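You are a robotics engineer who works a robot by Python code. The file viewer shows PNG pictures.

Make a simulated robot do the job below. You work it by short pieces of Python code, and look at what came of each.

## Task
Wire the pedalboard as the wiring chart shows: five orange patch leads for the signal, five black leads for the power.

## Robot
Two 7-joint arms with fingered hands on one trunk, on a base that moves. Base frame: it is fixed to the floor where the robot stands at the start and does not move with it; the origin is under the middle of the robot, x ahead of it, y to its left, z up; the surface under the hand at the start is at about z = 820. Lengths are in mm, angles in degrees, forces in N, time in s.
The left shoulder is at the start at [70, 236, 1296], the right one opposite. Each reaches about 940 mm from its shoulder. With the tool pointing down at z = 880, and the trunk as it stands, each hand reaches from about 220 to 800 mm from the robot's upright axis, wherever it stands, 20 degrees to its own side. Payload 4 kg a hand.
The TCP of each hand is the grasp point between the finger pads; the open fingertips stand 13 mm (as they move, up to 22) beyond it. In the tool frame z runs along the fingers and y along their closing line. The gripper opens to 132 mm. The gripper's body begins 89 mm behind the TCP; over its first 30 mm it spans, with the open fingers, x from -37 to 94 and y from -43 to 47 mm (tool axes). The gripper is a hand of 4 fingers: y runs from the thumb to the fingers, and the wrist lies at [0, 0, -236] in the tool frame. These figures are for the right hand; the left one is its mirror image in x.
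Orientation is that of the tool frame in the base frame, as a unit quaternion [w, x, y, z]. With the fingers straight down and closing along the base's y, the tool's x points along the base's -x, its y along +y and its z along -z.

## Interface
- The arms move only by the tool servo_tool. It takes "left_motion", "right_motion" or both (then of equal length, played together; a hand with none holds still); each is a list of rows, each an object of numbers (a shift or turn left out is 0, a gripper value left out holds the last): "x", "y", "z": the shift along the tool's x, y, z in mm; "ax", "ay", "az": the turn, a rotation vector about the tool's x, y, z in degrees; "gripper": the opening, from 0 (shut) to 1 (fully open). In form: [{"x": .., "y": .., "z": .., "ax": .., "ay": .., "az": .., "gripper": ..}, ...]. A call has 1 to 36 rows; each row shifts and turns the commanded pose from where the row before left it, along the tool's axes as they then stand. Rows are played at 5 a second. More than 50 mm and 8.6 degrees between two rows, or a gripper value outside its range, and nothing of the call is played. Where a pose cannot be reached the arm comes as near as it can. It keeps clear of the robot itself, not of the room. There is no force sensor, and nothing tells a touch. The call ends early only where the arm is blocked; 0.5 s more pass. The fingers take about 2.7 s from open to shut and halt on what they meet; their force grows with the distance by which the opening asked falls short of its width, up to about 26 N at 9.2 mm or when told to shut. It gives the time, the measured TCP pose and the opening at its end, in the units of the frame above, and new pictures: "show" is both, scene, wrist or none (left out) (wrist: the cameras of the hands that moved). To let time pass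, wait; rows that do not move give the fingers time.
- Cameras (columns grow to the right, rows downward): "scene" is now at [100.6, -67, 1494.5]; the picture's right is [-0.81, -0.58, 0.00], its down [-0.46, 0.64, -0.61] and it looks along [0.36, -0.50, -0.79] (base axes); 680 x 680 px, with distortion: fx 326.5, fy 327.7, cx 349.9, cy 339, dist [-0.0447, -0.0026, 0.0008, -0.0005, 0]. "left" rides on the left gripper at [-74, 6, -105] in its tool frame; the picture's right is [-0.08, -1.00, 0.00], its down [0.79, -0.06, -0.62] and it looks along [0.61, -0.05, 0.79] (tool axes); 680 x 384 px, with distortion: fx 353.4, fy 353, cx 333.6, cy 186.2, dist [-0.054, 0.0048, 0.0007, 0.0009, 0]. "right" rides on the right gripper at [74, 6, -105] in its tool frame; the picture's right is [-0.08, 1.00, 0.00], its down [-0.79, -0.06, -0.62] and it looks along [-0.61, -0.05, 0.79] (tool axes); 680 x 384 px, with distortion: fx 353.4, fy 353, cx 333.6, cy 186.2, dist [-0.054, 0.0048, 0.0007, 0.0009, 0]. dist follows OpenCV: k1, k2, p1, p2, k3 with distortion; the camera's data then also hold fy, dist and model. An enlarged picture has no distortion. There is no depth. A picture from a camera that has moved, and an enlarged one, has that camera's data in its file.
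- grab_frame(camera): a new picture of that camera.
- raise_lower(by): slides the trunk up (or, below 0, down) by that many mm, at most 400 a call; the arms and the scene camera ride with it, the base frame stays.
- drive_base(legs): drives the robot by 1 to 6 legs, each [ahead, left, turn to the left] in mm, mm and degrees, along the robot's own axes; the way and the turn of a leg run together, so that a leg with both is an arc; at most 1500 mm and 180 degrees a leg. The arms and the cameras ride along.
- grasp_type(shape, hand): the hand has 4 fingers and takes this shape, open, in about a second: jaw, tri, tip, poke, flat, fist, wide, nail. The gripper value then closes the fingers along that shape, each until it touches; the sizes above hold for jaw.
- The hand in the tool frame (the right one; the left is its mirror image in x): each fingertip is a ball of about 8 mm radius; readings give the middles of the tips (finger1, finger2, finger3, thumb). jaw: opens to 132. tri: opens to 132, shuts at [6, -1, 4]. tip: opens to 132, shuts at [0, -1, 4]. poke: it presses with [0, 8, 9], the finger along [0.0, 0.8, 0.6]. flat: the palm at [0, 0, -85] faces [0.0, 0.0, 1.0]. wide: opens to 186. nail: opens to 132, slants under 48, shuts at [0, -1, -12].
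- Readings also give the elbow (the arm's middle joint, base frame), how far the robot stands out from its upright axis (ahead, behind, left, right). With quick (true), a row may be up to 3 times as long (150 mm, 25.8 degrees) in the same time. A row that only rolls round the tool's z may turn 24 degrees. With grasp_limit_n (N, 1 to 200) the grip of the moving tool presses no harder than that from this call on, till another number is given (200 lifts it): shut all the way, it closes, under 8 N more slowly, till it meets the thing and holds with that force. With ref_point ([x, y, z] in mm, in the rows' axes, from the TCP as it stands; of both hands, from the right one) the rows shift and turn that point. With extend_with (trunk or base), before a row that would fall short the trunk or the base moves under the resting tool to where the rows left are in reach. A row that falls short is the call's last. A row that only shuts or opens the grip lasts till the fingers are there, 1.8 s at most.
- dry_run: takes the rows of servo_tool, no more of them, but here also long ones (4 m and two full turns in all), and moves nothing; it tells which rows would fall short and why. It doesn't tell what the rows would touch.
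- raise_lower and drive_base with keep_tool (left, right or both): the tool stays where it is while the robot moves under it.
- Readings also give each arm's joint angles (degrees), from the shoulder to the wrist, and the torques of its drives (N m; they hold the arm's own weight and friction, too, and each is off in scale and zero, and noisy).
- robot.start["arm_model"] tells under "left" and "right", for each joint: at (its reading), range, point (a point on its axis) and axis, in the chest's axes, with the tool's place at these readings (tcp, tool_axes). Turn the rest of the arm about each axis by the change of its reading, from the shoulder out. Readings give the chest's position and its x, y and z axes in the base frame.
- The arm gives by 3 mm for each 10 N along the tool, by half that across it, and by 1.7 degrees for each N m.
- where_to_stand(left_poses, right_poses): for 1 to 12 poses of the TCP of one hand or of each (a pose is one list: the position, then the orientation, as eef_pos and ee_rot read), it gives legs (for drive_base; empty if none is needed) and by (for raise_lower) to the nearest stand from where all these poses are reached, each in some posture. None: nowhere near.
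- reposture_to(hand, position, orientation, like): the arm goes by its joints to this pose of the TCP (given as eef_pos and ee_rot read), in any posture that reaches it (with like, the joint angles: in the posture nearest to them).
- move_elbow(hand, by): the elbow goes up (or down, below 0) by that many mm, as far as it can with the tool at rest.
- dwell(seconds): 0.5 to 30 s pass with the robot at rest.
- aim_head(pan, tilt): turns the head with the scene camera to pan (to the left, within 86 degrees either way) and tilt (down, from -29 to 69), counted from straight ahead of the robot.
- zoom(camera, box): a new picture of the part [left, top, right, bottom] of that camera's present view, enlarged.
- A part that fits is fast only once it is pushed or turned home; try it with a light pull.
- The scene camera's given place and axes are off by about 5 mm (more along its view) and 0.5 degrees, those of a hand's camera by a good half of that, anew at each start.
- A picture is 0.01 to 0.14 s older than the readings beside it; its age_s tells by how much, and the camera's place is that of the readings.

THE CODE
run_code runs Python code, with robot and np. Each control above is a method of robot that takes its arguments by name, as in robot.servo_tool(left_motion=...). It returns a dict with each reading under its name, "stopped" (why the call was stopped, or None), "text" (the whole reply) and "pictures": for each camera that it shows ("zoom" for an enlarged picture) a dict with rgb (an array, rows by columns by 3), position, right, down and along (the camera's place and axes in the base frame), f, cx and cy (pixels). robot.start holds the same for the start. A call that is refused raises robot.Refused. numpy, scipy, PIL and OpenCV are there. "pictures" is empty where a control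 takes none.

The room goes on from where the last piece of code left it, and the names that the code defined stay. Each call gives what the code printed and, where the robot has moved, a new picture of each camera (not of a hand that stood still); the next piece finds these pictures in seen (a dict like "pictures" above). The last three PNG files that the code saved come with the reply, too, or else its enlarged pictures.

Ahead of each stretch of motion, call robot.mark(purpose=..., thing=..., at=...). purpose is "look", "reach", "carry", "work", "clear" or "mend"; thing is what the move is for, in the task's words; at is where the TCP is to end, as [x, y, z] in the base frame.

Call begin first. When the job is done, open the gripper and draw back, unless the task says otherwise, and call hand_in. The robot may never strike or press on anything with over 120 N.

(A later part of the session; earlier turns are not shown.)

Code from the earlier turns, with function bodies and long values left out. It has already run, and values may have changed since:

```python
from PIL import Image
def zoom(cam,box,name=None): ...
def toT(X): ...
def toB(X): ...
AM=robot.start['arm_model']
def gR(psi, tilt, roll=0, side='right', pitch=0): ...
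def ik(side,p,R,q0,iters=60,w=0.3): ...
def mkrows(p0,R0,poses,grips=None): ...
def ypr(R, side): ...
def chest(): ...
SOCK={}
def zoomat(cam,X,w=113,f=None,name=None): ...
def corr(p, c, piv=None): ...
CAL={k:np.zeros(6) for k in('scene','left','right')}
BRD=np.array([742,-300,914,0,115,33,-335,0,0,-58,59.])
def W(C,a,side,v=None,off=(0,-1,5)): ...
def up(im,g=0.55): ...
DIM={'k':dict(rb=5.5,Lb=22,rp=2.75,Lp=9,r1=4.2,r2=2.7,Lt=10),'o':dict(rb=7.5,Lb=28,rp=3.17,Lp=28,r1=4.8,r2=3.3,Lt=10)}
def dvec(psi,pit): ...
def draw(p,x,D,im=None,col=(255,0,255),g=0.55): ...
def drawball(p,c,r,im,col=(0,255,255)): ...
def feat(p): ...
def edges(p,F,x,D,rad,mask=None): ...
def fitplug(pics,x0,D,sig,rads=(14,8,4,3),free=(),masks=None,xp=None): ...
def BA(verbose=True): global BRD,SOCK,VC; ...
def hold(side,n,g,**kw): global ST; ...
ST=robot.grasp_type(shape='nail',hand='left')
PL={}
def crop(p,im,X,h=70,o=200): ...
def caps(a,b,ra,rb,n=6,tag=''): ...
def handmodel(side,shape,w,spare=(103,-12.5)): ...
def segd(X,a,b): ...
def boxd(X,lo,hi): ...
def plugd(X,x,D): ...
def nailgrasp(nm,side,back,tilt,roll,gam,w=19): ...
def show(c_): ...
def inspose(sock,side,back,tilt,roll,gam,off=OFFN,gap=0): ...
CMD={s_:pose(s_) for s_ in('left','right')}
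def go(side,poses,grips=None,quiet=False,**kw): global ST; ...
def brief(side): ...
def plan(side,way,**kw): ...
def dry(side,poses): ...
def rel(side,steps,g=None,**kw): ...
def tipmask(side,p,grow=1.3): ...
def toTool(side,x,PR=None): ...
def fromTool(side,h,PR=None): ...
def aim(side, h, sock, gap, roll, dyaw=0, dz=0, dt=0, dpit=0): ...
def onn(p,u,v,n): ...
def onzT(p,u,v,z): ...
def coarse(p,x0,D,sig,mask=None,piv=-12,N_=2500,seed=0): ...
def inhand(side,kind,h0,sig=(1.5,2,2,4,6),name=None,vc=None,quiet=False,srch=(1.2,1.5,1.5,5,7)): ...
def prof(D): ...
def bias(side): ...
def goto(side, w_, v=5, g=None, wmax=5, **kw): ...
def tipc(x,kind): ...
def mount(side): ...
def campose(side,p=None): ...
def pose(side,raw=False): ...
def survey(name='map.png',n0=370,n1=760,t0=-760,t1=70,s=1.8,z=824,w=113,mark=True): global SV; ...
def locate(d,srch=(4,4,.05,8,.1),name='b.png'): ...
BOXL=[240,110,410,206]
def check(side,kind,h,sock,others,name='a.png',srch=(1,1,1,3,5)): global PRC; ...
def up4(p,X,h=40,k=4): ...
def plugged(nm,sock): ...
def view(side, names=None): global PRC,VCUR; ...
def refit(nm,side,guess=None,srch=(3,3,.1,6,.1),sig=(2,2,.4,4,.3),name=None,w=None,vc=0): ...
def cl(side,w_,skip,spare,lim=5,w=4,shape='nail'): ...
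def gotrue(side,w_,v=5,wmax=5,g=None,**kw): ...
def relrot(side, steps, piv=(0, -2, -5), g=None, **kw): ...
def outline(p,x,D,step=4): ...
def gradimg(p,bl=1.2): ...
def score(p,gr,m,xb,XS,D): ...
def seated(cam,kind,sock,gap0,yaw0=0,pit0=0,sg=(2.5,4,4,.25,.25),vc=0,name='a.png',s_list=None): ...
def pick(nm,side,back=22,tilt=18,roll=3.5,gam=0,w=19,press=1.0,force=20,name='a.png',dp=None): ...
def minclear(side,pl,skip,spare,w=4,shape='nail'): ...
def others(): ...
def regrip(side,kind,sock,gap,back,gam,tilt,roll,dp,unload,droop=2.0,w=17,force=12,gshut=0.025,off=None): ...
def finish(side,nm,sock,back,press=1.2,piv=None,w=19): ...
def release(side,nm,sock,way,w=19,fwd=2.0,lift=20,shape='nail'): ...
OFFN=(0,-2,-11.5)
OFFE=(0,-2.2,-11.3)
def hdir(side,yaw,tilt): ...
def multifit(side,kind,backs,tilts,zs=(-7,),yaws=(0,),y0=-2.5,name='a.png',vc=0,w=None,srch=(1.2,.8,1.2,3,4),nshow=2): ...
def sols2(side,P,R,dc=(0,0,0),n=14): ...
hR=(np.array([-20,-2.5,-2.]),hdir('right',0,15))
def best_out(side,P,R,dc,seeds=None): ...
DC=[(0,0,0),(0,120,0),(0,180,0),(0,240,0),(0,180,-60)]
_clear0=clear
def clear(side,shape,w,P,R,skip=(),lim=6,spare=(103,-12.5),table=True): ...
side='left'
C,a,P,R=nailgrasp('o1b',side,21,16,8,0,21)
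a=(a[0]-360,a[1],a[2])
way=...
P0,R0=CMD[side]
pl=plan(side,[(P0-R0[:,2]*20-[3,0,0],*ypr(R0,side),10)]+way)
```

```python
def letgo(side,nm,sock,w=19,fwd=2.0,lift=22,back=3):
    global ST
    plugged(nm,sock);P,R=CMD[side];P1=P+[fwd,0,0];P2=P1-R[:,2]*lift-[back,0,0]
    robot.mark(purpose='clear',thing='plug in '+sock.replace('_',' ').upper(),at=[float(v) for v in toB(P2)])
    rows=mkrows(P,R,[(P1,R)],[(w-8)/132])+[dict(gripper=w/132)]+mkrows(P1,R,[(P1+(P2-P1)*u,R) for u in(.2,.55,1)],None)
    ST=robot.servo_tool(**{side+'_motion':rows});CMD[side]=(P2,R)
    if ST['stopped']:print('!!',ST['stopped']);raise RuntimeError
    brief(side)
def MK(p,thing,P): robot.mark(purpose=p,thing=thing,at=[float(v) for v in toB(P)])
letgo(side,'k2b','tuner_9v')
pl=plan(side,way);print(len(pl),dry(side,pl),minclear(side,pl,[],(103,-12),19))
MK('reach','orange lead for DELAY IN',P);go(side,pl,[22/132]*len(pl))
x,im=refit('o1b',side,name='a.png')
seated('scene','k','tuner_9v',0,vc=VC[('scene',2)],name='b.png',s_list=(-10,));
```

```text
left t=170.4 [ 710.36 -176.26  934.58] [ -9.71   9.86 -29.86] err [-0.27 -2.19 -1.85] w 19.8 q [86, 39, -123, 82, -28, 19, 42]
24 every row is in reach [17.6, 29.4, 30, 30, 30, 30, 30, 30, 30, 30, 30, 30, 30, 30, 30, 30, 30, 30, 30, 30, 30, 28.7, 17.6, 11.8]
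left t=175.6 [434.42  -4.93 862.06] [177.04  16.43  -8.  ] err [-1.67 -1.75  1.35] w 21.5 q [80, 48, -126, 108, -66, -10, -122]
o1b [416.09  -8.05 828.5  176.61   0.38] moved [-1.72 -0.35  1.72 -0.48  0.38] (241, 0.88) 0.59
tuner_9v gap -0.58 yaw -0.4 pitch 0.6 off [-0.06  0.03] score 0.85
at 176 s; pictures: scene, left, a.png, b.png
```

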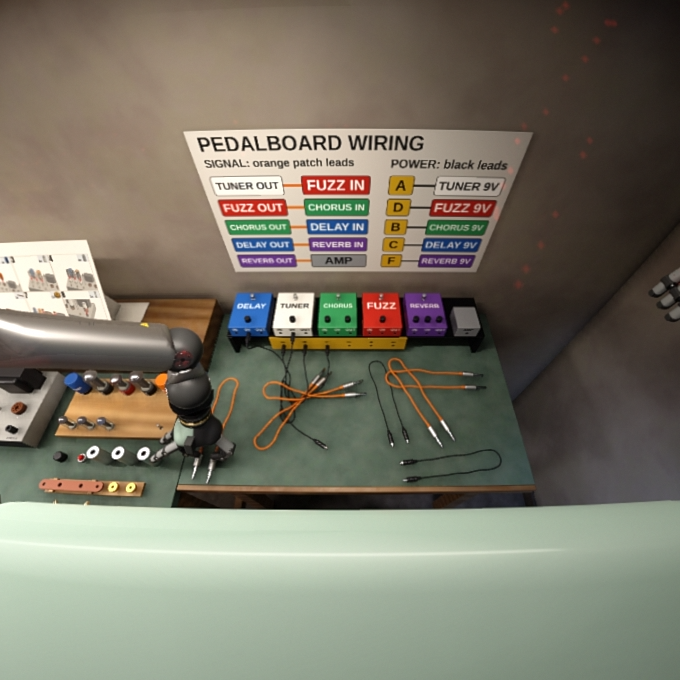

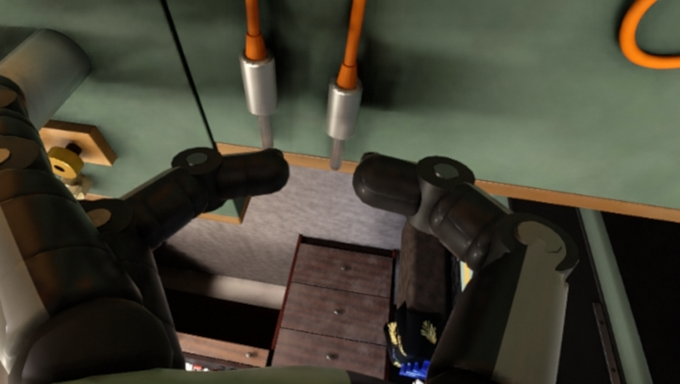

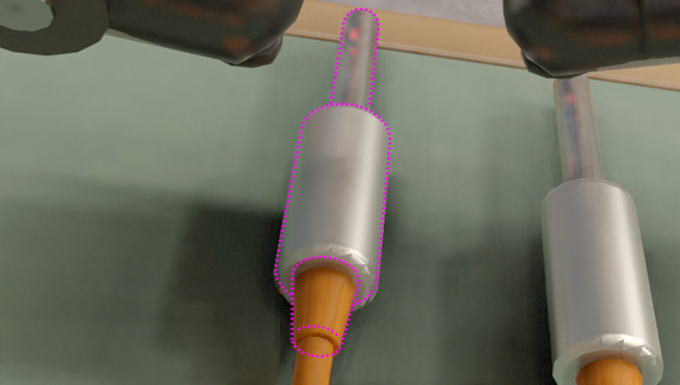

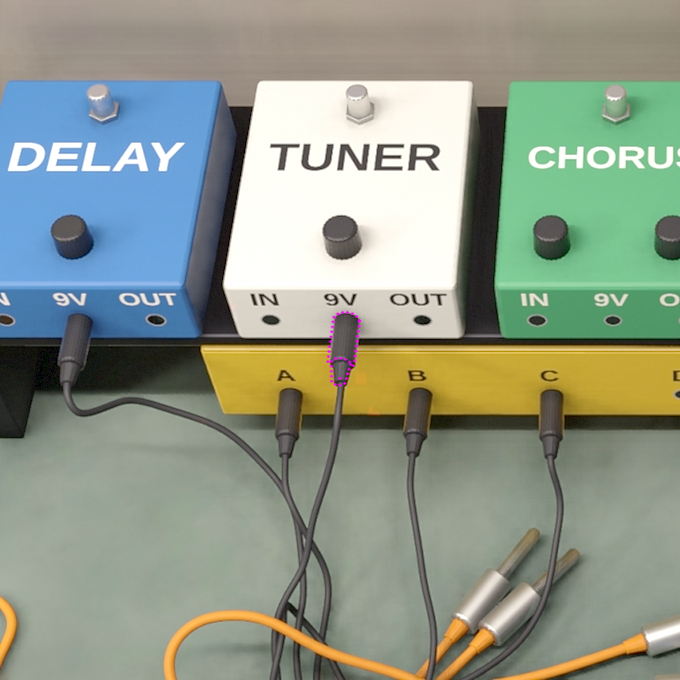

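```python
def prof(D):
    c=D.get('c',0.7);rb,Lb,rp,Lp=D['rb'],D['Lb'],D['rp'],D['Lp']
    pin=[(0,rp),(Lp-rp,rp)]+[(Lp-rp+rp*np.sin(a),max(rp*np.cos(a),.05)) for a in np.radians([25,50,70,89])]
    return [[(0,rb-c),(-c,rb),(-Lb+c,rb),(-Lb,rb-c)],pin,[(-Lb,D['r1']),(-Lb-D['Lt'],D['r2'])],[(-Lb-D['Lt'],D['r2']-0.1)]]
f=corr(robot.grab_frame(camera=side)['pictures'][side],CAL[side]);xo=x.copy();d=dvec(x[3],0)
ps=[corr(zoomat(side,x[:3]+s_*d,113,f),CAL[side]) for s_ in (14,-25)]
D0=dict(DIM['o'],c=0.9)
x1,D1,q=fitplug(ps,xo,D0,[3,3,3,3,.02],(8,6,4,3),free=('Lb','Lp','rp','r1','r2','Lt'),xp=np.r_[xo[:4],0]);print(x1,{k:round(float(v),2) for k,v in D1.items()},q)
Image.fromarray(np.hstack([draw(p,x1,D1)[::-1,::-1] for p in ps])).save('a.png')
for nm in ['o3a','o3b','o4a','o4b','o5a','o5b']:
    x0=PL[nm];p=corr(zoomat('scene',x0[:3]),CAL['scene']+VC[('scene',2)]);x0,top=coarse(p,x0,DIM['o'],(3,3,.05,4,.1))
    x2,D2,q=fitplug([p],x0,D0,[2,2,.05,4,.1],(4,3),free=('Lb','Lp','rb','Lt'));print(nm,x2,{k:round(float(D2[k]),2) for k in('Lb','Lp','rb','Lt')},q)
```

```text
[419.04  -8.4  831.48 176.61  -0.  ] {'rb': 6.75, 'Lb': 26.42, 'rp': 3.04, 'Lp': 28.28, 'r1': 4.02, 'r2': 2.91, 'Lt': 9.67, 'c': 0.9} (458, 0.28)
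o3a [ 638.64 -337.32  826.78  -70.7     0.03] {'Lb': 27.59, 'Lp': 30.09, 'rb': 6.87, 'Lt': 9.09} (93, 0.24)
o3b [ 607.32 -344.03  826.75  -86.22    0.06] {'Lb': 27.48, 'Lp': 29.9, 'rb': 6.92, 'Lt': 9.77} (95, 0.42)
o4a [ 664.57 -665.01  827.02  -96.09    0.02] {'Lb': 27.59, 'Lp': 29.93, 'rb': 6.77, 'Lt': 8.88} (91, 0.15)
o4b [ 626.13 -663.82  826.99  -92.16   -0.02] {'Lb': 27.38, 'Lp': 30.11, 'rb': 6.83, 'Lt': 8.77} (93, 0.07)
o5a [ 511.38 -570.73  826.99 -154.5     0.03] {'Lb': 26.56, 'Lp': 29.35, 'rb': 6.72, 'Lt': 9.34} (94, 0.52)
o5b [ 495.43 -538.14  827.01 -153.75    0.09] {'Lb': 26.63, 'Lp': 29.53, 'rb': 6.75, 'Lt': 9.12} (103, 0.46)
at 176 s; pictures: a.png
```

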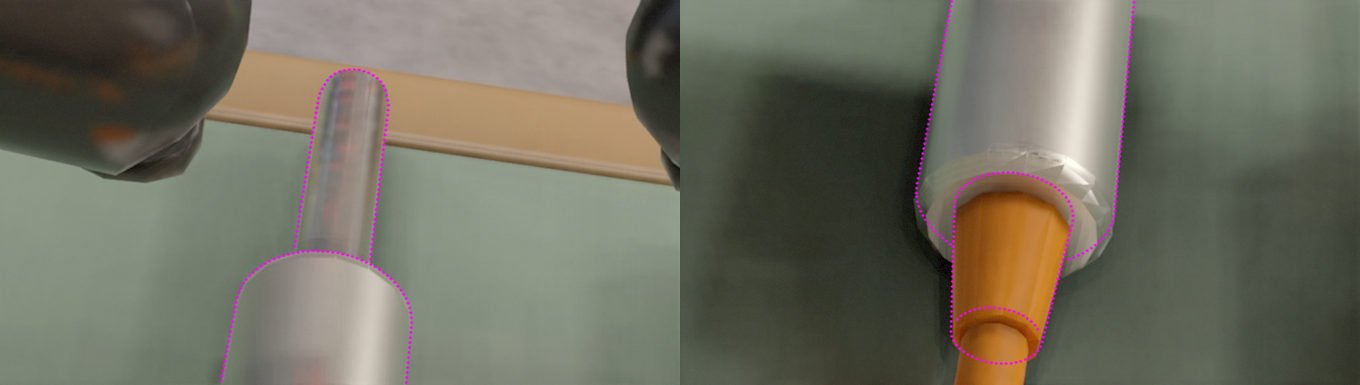

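```python
D0=dict(rb=7.0,Lb=28.2,rp=3.16,Lp=29.6,r1=4.2,r2=3.0,Lt=9.0,c=1.1)
x0=np.r_[x1[:3]+(x1[:3]-toT(f['position']))*(7/6.75-1),x1[3],0]
x2,D2,q=fitplug(ps,x0,D0,[3,3,3,3,.02],(5,4,3),free=('Lb','Lp','rp','r1','r2','Lt','c'));print(x2,{k:round(float(v),2) for k,v in D2.items()},q)
Image.fromarray(np.vstack([np.hstack([draw(p,x2,D2)[::-1,::-1] for p in ps]),np.hstack([p['rgb'][::-1,::-1] for p in ps])])).save('a.png')
```

```text
[415.07  -7.96 827.22 176.61  -0.  ] {'rb': 7.0, 'Lb': 27.89, 'rp': 3.16, 'Lp': 29.72, 'r1': 4.07, 'r2': 3.02, 'Lt': 9.16, 'c': 0.54} (475, 0.24)
at 176 s; pictures: a.png
```

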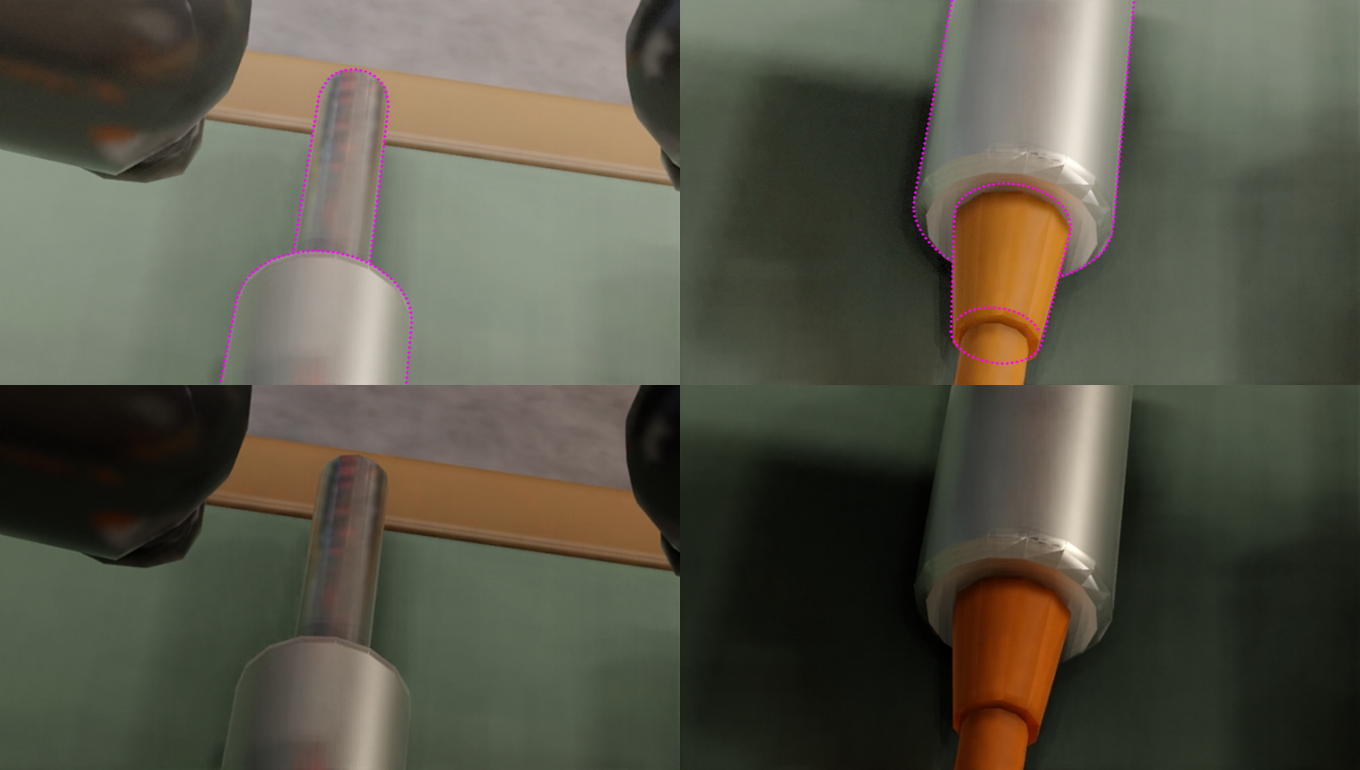

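```python
DIM['o']=dict(rb=7.0,Lb=28.1,rp=3.16,Lp=29.8,r1=4.07,r2=3.02,Lt=9.0,c=0.7)
for nm in PL:
    if nm[0]=='o':PL[nm][2]=827
PL['o1b']=x2.copy();PL['o1a'][:2]+=[-2.5,-.3]
def pick(nm,side,back=22,tilt=18,roll=3.5,gam=0,w=19,press=1.0,force=20,name='a.png',dp=None,gclose=0.025):
    x=PL[nm];D=DIM[nm[0]]
    C,a,P,R=nailgrasp(nm,side,back,tilt,roll,gam,w);C[2]+=x[2]-820-D['rb']
    dp=pose(side)[0]-CMD[side][0] if dp is None else dp
    pl=plan(side,[W(C+[0,0,10]-dp,a,side,10,OFFN),W(C+[0,0,-press]-dp,a,side,5,OFFN)],psi0=a[0]);go(side,pl,[w/132]*len(pl))
    za=up(zoom(side,BOX[side])['rgb'])
    hold(side,2,gclose,grasp_limit_n=5);zb=up(zoom(side,BOX[side])['rgb'])
    rel(side,[(0,0,5),(0,0,7),(0,0,6)],g=[None,None,0.0],grasp_limit_n=5,quiet=True)
    hold(side,1,0.0,grasp_limit_n=force)
    yw=(-1 if side=='left' else -1)*gam*.3
    h=multifit(side,nm[0],(back-1,back+2),(tilt-6,tilt),(-7.5,),(0,yw) if abs(gam)>8 else (0,),name=None,srch=(1.5,1,1.2,3,4))
    h,x,im=inhand(side,nm[0],h,sig=(1.5,1,1.5,3,4),srch=(.5,.3,.5,1,2))
    Image.fromarray(np.vstack([np.hstack([za,zb]),im])).save(name);return h
BOX={'left':BOXL,'right':[257,110,427,206]}
h=pick('o1b',side,back=21,tilt=16,roll=8,gam=0,w=22,press=1.0,force=18)
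```

```text
left t=177.5 [435.38  -5.98 821.22] [176.73  16.45  -8.22] err [ 0.63 -2.23  2.27] w 22.7 q [74, 45, -126, 101, -62, -11, -125]
left t=179.0 [437.48  -6.05 821.52] [176.57  16.27  -8.43] err [ 2.73 -2.3   2.57] w 10.9 q [74, 44, -126, 101, -62, -12, -125]
left t=180.6 [434.7   -4.56 837.07] [176.66  16.43  -8.12] err [-0.05 -0.81  0.12] w 7.8 q [76, 46, -126, 104, -64, -11, -124]
0.540 back 20.6 axis at pinch [-1.37 -4.43] yaw/tilt -0.2 15.0
0.529 back 20.6 axis at pinch [-1.43 -4.51] yaw/tilt 0.1 15.1
0.525 back 19.6 axis at pinch [-1.4  -5.42] yaw/tilt -0.0 15.6
0.477 back 21.3 axis at pinch [-1.59 -3.74] yaw/tilt 0.2 14.0
in hand [21.25 -1.51  2.2 ] yaw/tilt -0.1 13.5 world [413.62  -5.38 840.72 177.19   2.87] (367, 0.45) score 0.51
at 181 s; pictures: scene, left, a.png
```

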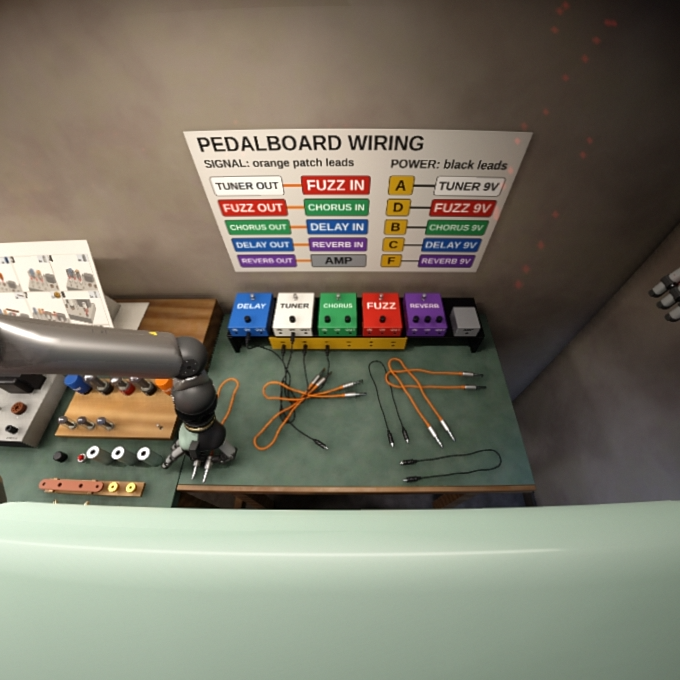

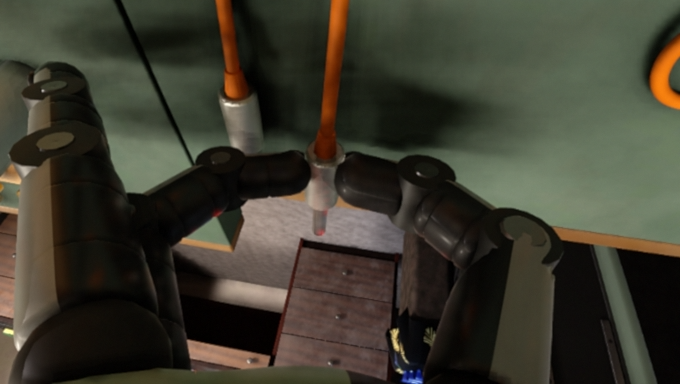

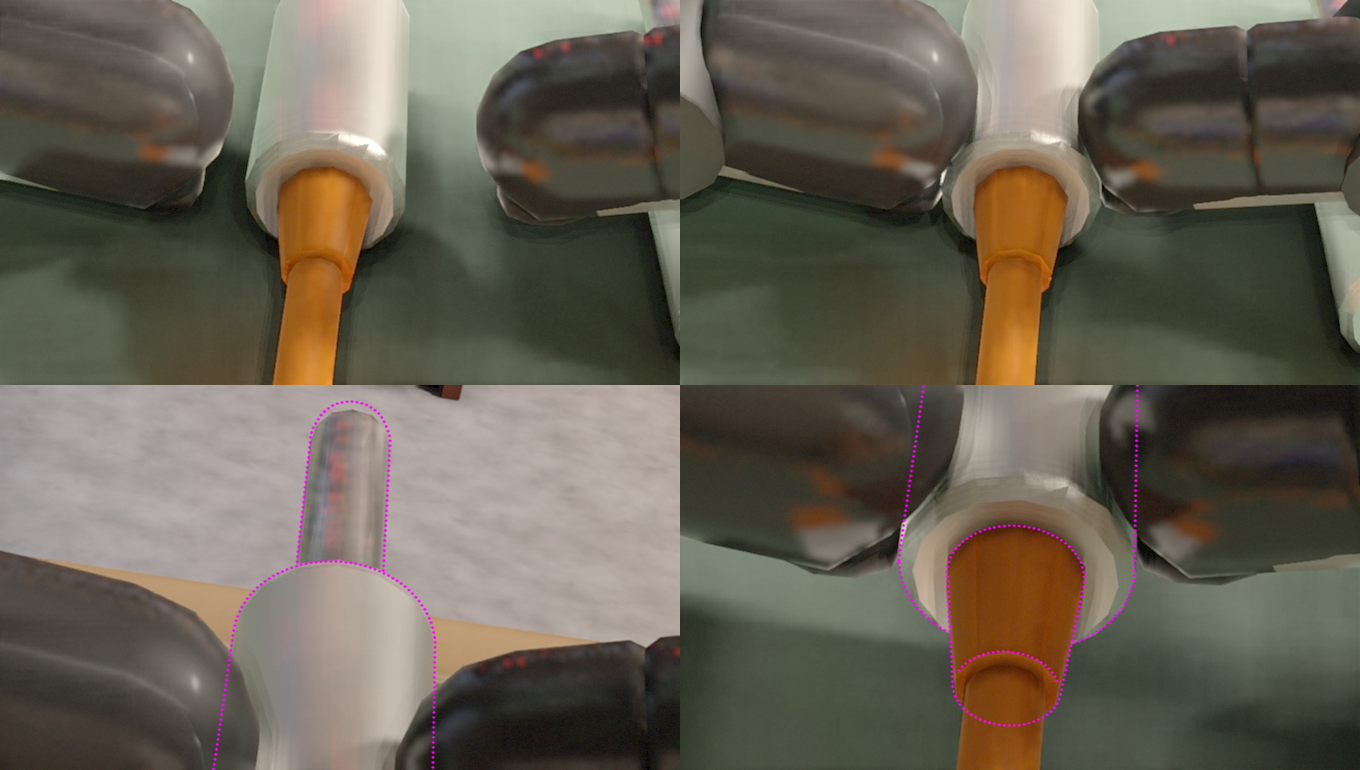

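```python
sock='delay_in';h=(h[0]+[-.3,0,-.4],hdir(side,0,14.5));w1=aim(side,h,sock,42,30);print(w1)
print(cl(side,aim(side,h,sock,0,30),['o1b'],(80,2),lim=10,w=8))
dp=np.array([0,-1.5,-1.2])
pl=plan(side,[([452,-25,885],-165,16,-8,22),([545,-80,925],-88,16,-15,30),([635,-50,925],-18,16,-27,30),(w1[0]-dp,*w1[1:],15)],psi0=-183)
print(len(pl),dry(side,pl),minclear(side,pl,['o1b'],(80,2)))
MK('carry','orange lead to DELAY IN',aim(side,h,sock,0,30)[0])
go(side,pl)
h,x=check(side,'o',h,sock,others(),srch=(1,.7,1,2,4))
```

```text
(array([675.64, -35.8 , 918.59]), np.float64(-0.2536712538471805), np.float64(14.500000009848504), -30)
{'front/pedals': 8.8}
26 every row is in reach [21.7, 30, 30, 30, 30, 30, 30, 30, 30, 30, 30, 30, 30, 30, 30, 30, 30, 30, 30, 30, 30, 30, 30, 30, 30, 30]
left t=186.4 [676.97 -33.86 918.82] [ -0.39  14.31 -29.85] err [ 1.32  0.44 -0.96] w 7.5 q [60, 62, -87, 88, -40, 9, 25]
h [21.19 -1.36  2.2 ] yaw/tilt 0.1 13.1 | tip [-11.08   0.39   0.95] front [-40.87   0.16   0.39] yaw,pitch 0.4 1.1 obs 5 true-cmd [ 0.81 -0.94 -0.63]
at 186 s; pictures: scene, left, a.png
```

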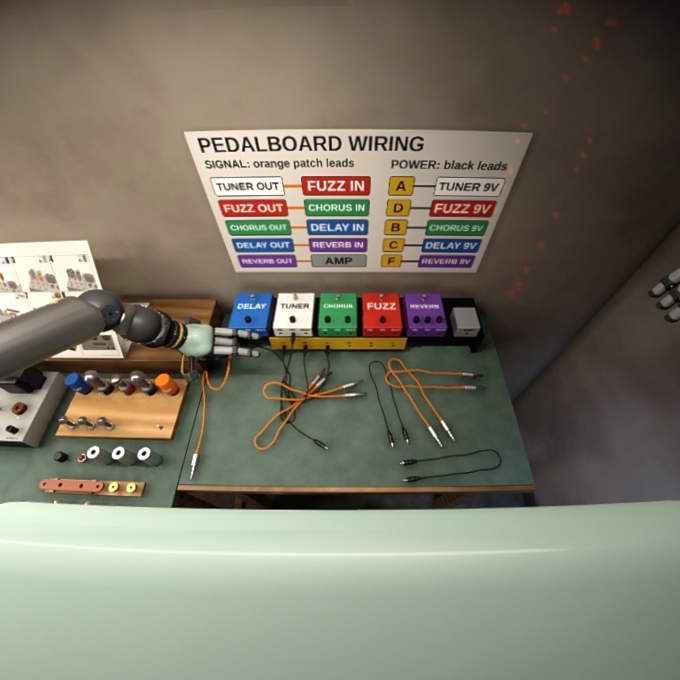

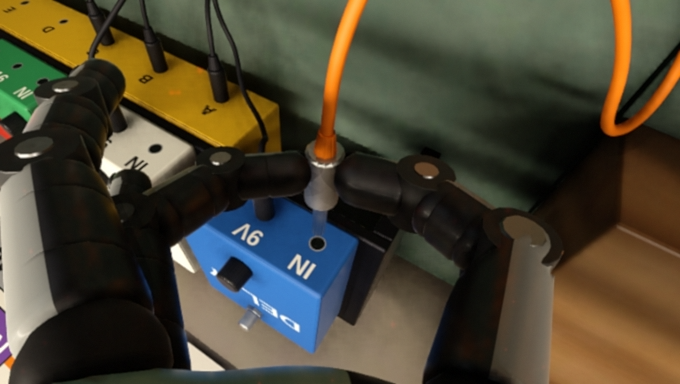

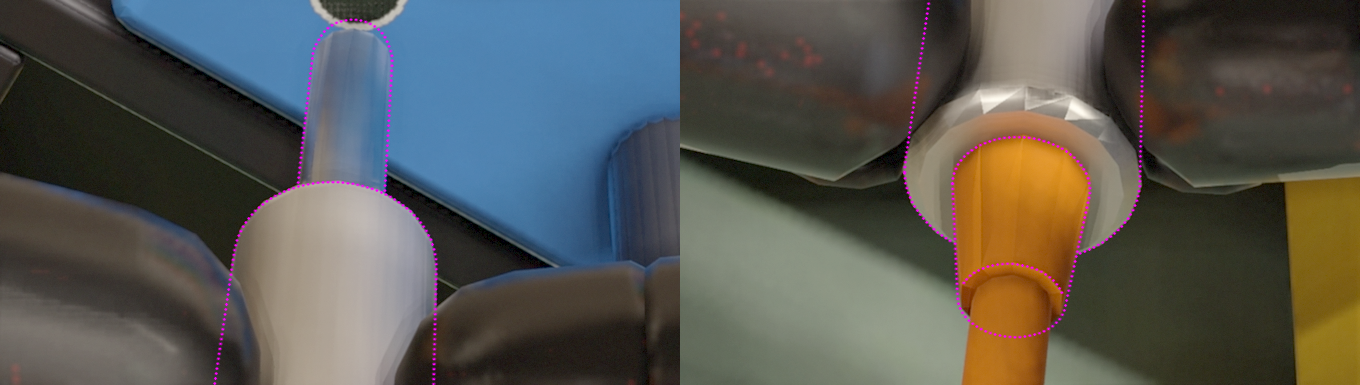

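```python
MK('work','orange plug into DELAY IN',aim(side,h,sock,0,30)[0])
gotrue(side,aim(side,h,sock,31.5,30,dz=0.3,dpit=.4),v=5)
v_=view(side);x=fromTool(side,h,PRC);d=dvec(x[3],x[4]);print('tip',x[:3]+29.8*d-SOCK[sock],x[3]-BRD[3],x[4])
p=corr(zoomat(side,x[:3]+20*d),CAL[side]+VCUR);Image.fromarray(np.hstack([up(p['rgb'],.8),draw(p,x,DIM['o'])[::-1,::-1]])).save('a.png')
```

```text
left t=187.3 [685.42 -35.77 918.32] [ -0.46  13.55 -29.85] err [ 0.45 -1.42 -1.63] w 7.5 q [61, 60, -87, 85, -42, 10, 25]
obs 5 true-cmd [ 0.32 -1.54 -1.33]
tip [-2.18 -0.63 -0.16] -0.05570386455011184 0.40635312509580845
at 187 s; pictures: scene, left, a.png
```

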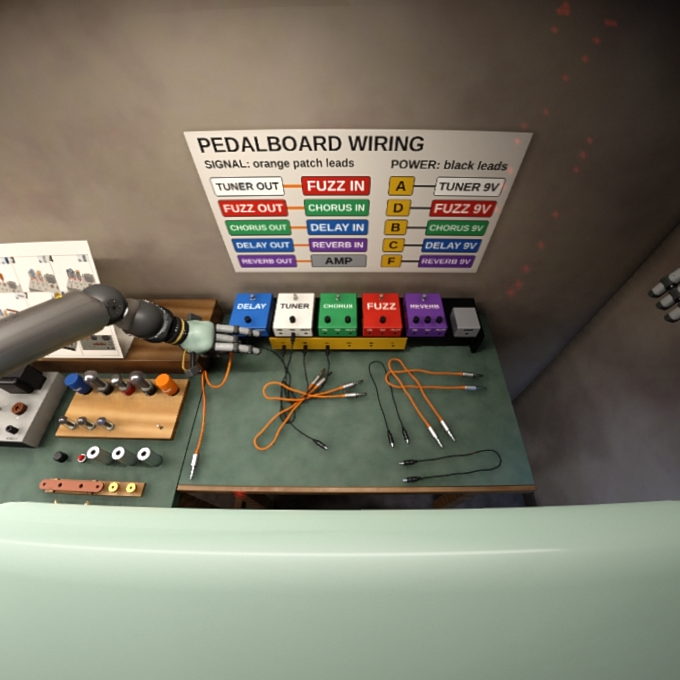

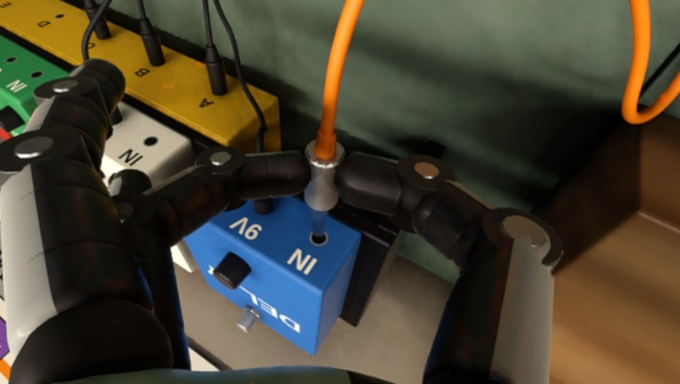

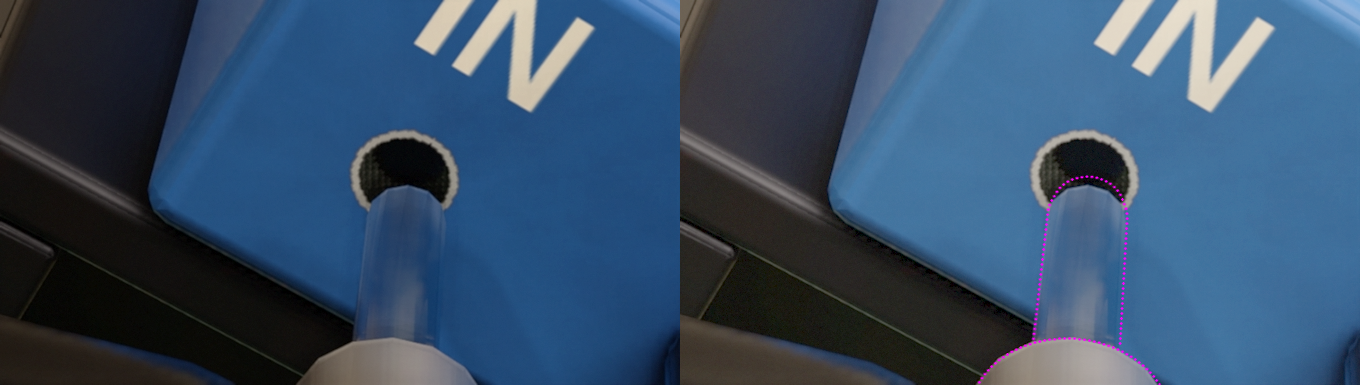

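```python
tq0=np.array(ST['left_joint torques']);print('free',tq0)
rel(side,[(1,.6,.5),(3,0,0),(4,0,0),(4,0,0),(5,0,0)])
print('push',np.array(ST['left_joint torques'])-tq0)
dp=view(side);x,y,im=seated(side,'o',sock,15,0,0,vc=VCUR,s_list=(4,-28))
```

```text
free [16.22  6.28  7.73  1.21  0.85  0.39 -0.09]
left t=188.8 [701.14 -34.09 919.1 ] [ -0.48  13.38 -29.91] err [-0.83 -0.34 -1.35] w 7.3 q [62, 58, -87, 81, -43, 12, 24]
push [ 2.32 -0.55  1.38 -1.1   1.04 -0.4   0.03]
obs 2 true-cmd [-0.97 -1.15 -1.19]
delay_in gap 16.17 yaw -0.2 pitch 0.9 off [-0.   -0.14] score 0.31
at 189 s; pictures: scene, left, a.png
```

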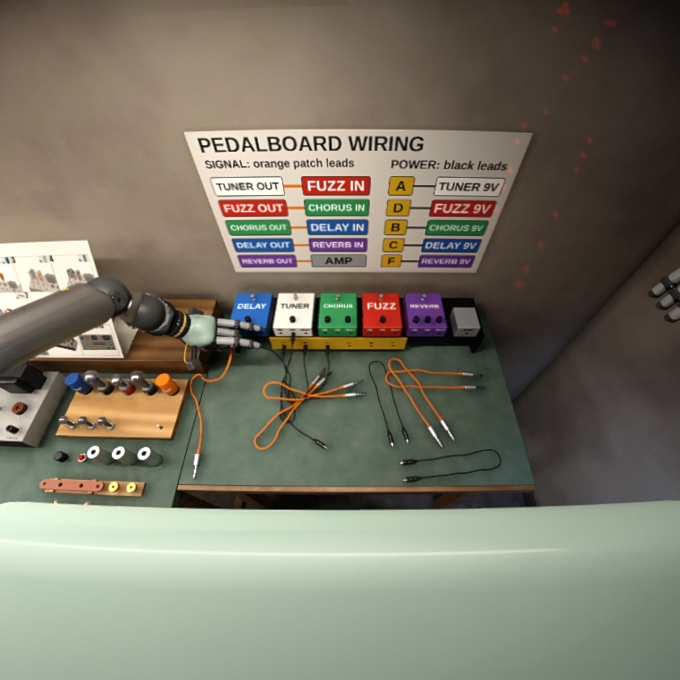

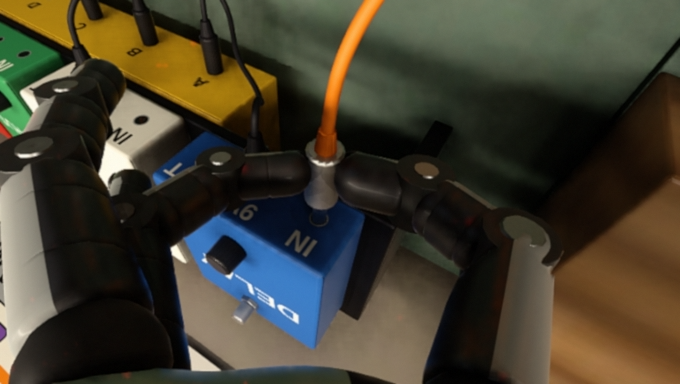

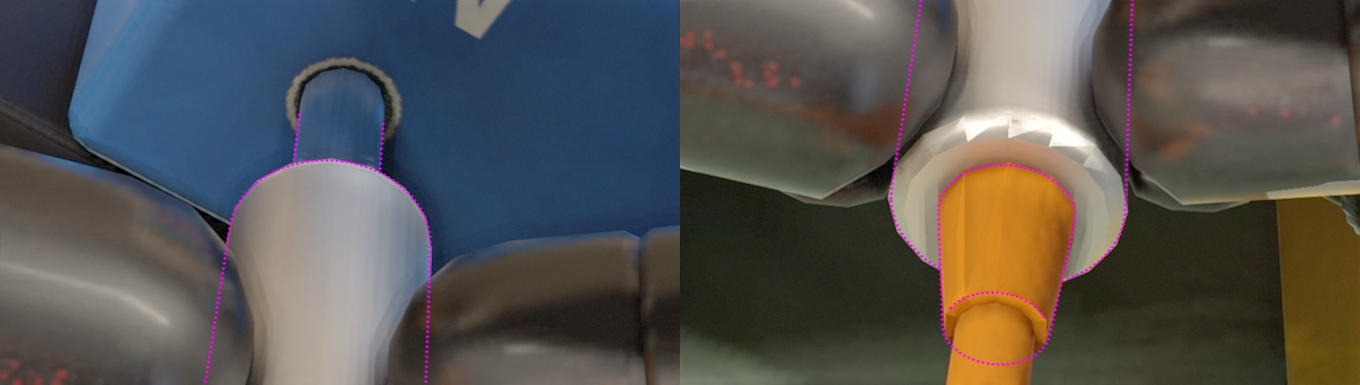

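```python
rel(side,[(5,0,.1),(5,0,.1),(4,0,.2),(3,0,.4),(3,0,.5)])
print('push',np.array(ST['left_joint torques'])-tq0)
dp=view(side);x,y,im=seated(side,'o',sock,1,0,0,vc=VCUR,s_list=(-2,-28))
```

```text
left t=190.3 [718.74 -33.89 917.86] [ -0.47  13.24 -29.85] err [-3.23 -0.14 -3.89] w 6.7 q [63, 55, -87, 76, -45, 14, 23]
push [ 3.85 -0.39  1.66 -1.73  1.42 -0.67  0.01]
obs 3 true-cmd [-3.06 -1.   -2.3 ]
delay_in gap 8.35 yaw 1.0 pitch 4.1 off [ 0.09 -0.14] score 0.18
at 190 s; pictures: scene, left, a.png
```

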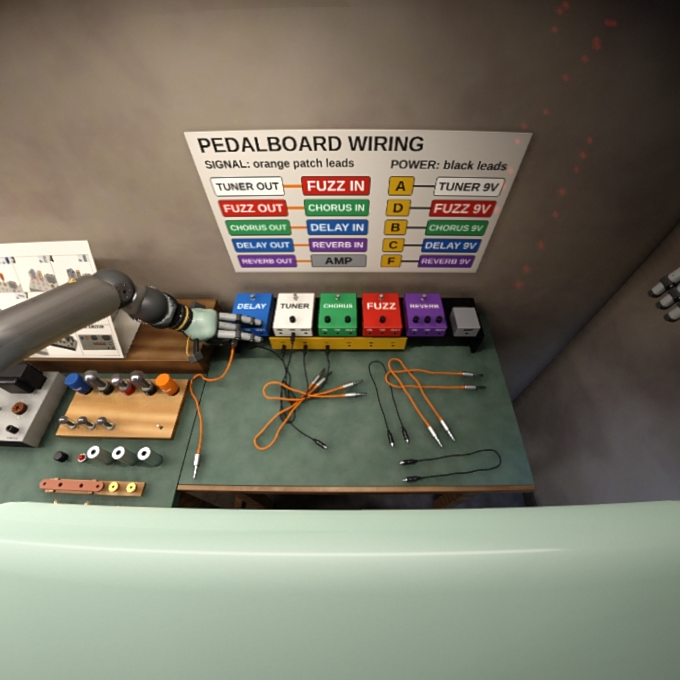

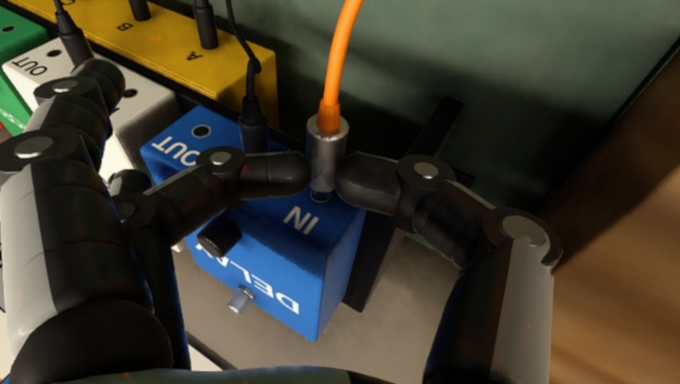

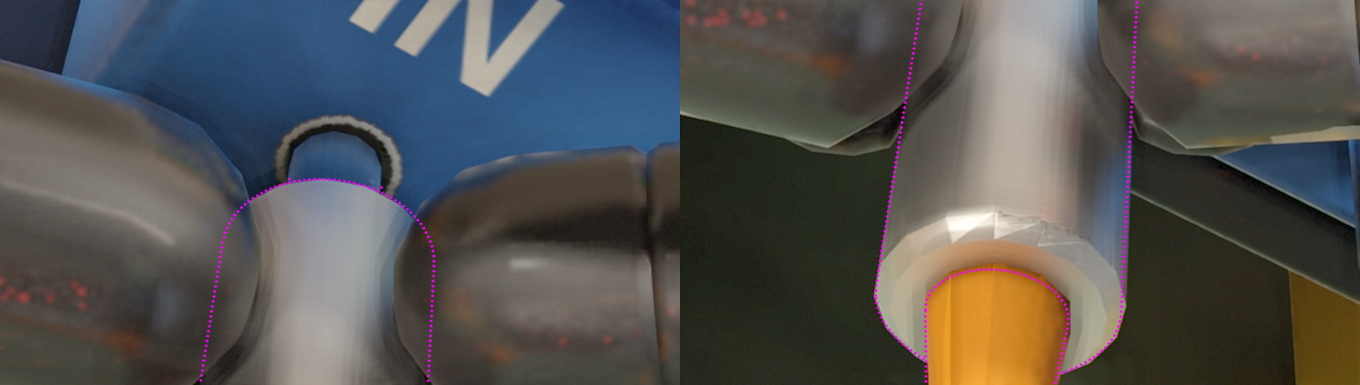

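```python
MK('mend','orange plug in DELAY IN',SOCK[sock]-[43,0,0])
Cg=SOCK[sock]-[34.6,0,0];print(cl(side,W(Cg,(0,13.5,-30),side,None,OFFE),['o1b'],(80,2),lim=10,w=7))
regrip(side,'o',sock,8.3,35.0,0,13.5,30,np.array([0.2,-1.2,-1.2]),(-3,0,0),droop=1.0,w=19,force=15,gshut=0.0)
dp=view(side);x,y,im=seated(side,'o',sock,8.3,0,1,vc=VCUR,s_list=(-2,-28))
P,R=PRC;print('pinch',P+R@np.array(OFFE)-SOCK[sock],ST['left_fingertips'])
```

```text
{'front/pedals': 5.4, 'fdist/k1a': 9.0}
left t=191.7 [718.42 -35.36 919.51] [ -0.51  13.54 -29.87] err [-0.55 -1.61 -2.24] w 19.1 q [63, 55, -87, 77, -44, 13, 23]
left t=193.8 [697.66 -39.62 912.09] [ -0.52  13.63 -29.95] err [ 0.19 -0.54 -0.35] w 19.4 q [60, 58, -87, 81, -42, 11, 24]
left t=195.5 [697.15 -39.75 912.2 ] [ -0.53  13.63 -29.96] err [-0.32 -0.68 -0.25] w 3.5 q [60, 58, -87, 81, -42, 11, 24]
obs 2 true-cmd [-0.44 -0.99 -1.18]
delay_in gap 9.01 yaw -0.4 pitch 1.0 off [ 0.27 -0.17] score 0.29
pinch [-43.95   0.35  -0.95] [[-22.6, 90.4, -2.2], [-0.3, 8.0, -11.8], [23.9, 89.1, -1.7], [-0.6, -13.4, -13.5]]
at 195 s; pictures: scene, left, b.png, a.png
```

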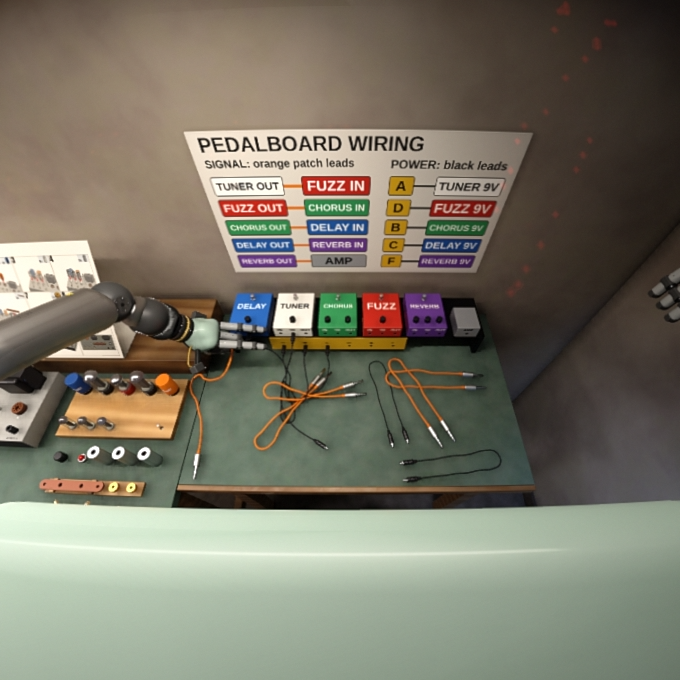

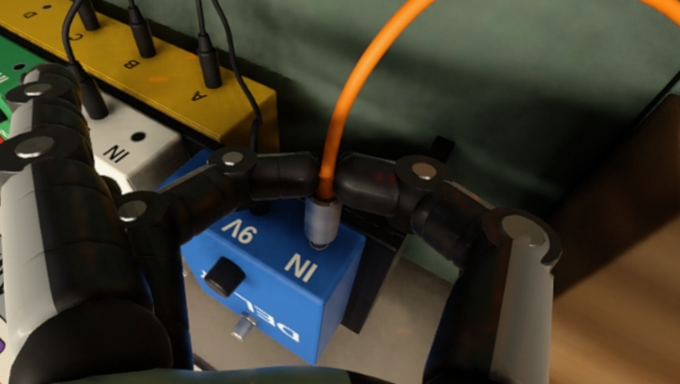

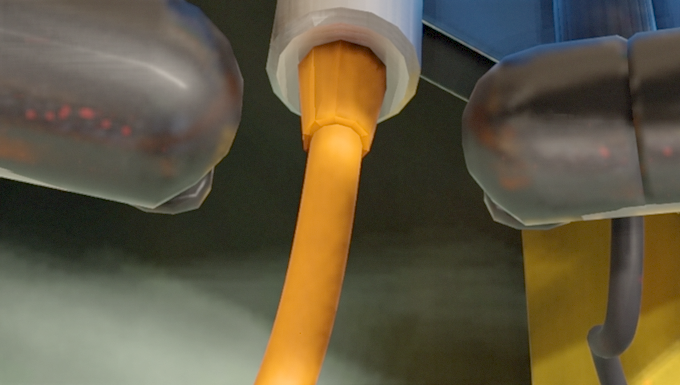

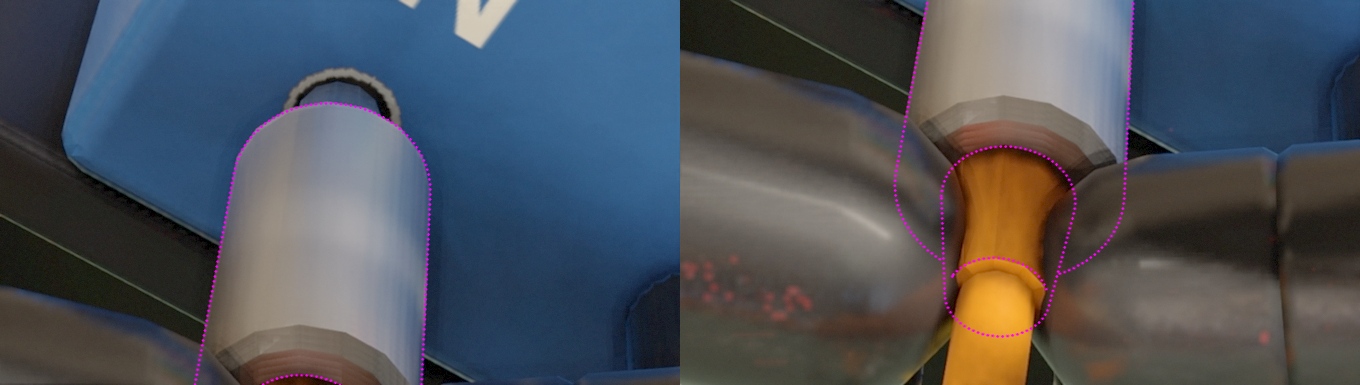

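```python
MK('work','orange plug into DELAY IN',SOCK[sock]-[35,0,0])
rel(side,[(2.5,0,.8),(3,0,.7),(3,0,.4),(3,0,.2),(2.5,0,.2)])
print('push',np.array(ST['left_joint torques'])-tq0)
dp=view(side);x,y,im=seated(side,'o',sock,1,0,0,vc=VCUR,s_list=(-2,-28));P,R=PRC;print('pinch',P+R@np.array(OFFE)-SOCK[sock])
```

```text
left t=196.8 [707.   -41.08 910.13] [ -0.38  13.19 -29.92] err [-4.47 -2.01 -4.61] w 3.2 q [61, 56, -87, 78, -43, 12, 23]
push [ 6.28 -0.44  3.67 -1.51  2.73 -0.79  0.02]
obs 2 true-cmd [-4.07 -1.76 -4.22]
delay_in gap 0.57 yaw -2.2 pitch -3.4 off [-0.19 -0.12] score 0.26
pinch [-33.49  -0.39  -1.7 ]
at 197 s; pictures: scene, left, a.png
```

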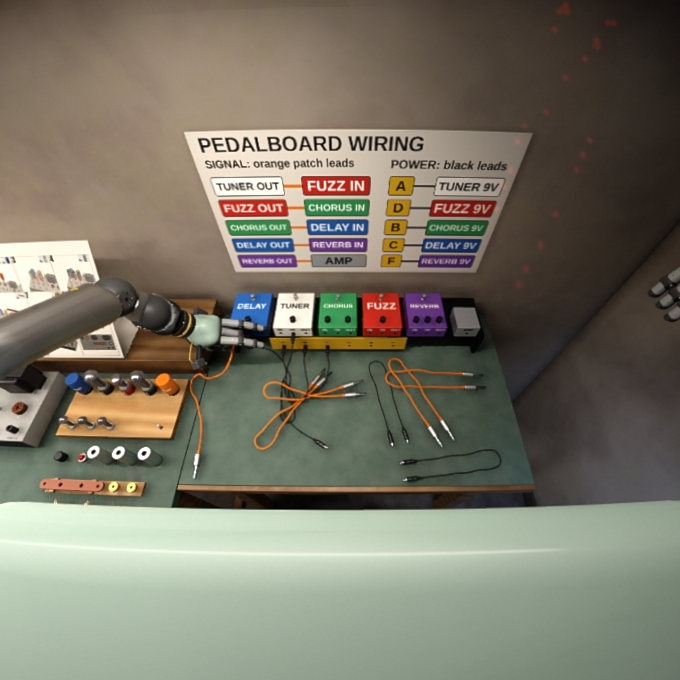

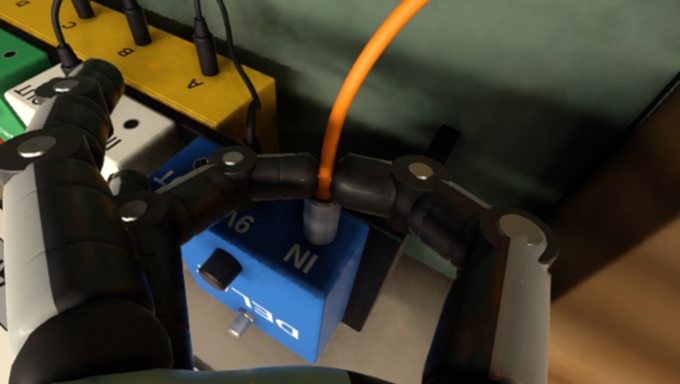

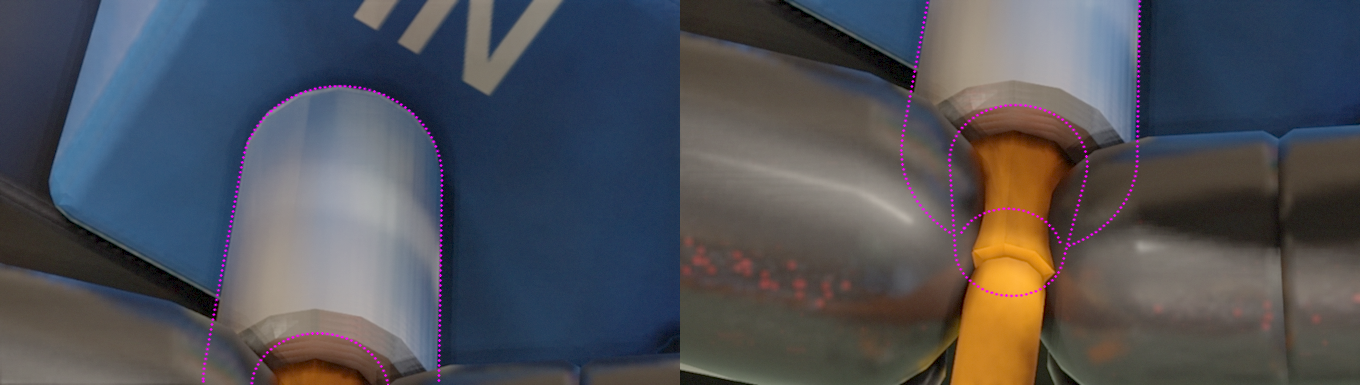

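```python
rel(side,[(1.5,.4,1.4)]);print('push',np.array(ST['left_joint torques'])-tq0)
dp=view(side);x,y,im=seated(side,'o',sock,0,0,1,sg=(1.5,1.5,1.5,.2,.2),vc=VCUR,s_list=(-2,-28),name=None);P,R=PRC;print('pinch',P+R@np.array(OFFE)-SOCK[sock])
rel(side,[(-4,-.2,-1.6),(-3.5,-.2,-1.4)]);print('pull',np.array(ST['left_joint torques'])-tq0)
dp=view(side);x,y,im2=seated(side,'o',sock,0,0,1,sg=(1.5,1.5,1.5,.2,.2),vc=VCUR,s_list=(-2,-28),name=None);P,R=PRC;print('pinch',P+R@np.array(OFFE)-SOCK[sock])
Image.fromarray(np.vstack([im,im2])).save('a.png')
```

```text
left t=197.2 [708.17 -40.07 911.13] [ -0.32  13.15 -29.83] err [-4.81 -1.39 -5.02] w 3.1 q [61, 56, -87, 78, -44, 12, 23]
push [ 7.56 -0.07  4.63 -2.3   3.36 -0.99 -0.02]
obs 4 true-cmd [-6.98  0.3  -3.97]
delay_in gap -1.45 yaw -3.2 pitch 1.6 off [ 0.43 -0.12] score 0.10
pinch [-34.96   2.1   -0.06]
left t=197.8 [706.47 -41.53 911.16] [ -0.55  13.53 -29.96] err [ 1.   -2.46 -1.99] w 2.6 q [61, 56, -87, 79, -43, 12, 23]
pull [ 1.62 -0.21  1.51  0.05  0.78 -0.14  0.06]
obs 2 true-cmd [ 1.64 -1.68 -1.99]
delay_in gap -0.33 yaw -0.2 pitch -0.2 off [-0.06 -0.02] score 0.30
pinch [-33.87  -0.23  -1.16]
at 198 s; pictures: scene, a.png
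```

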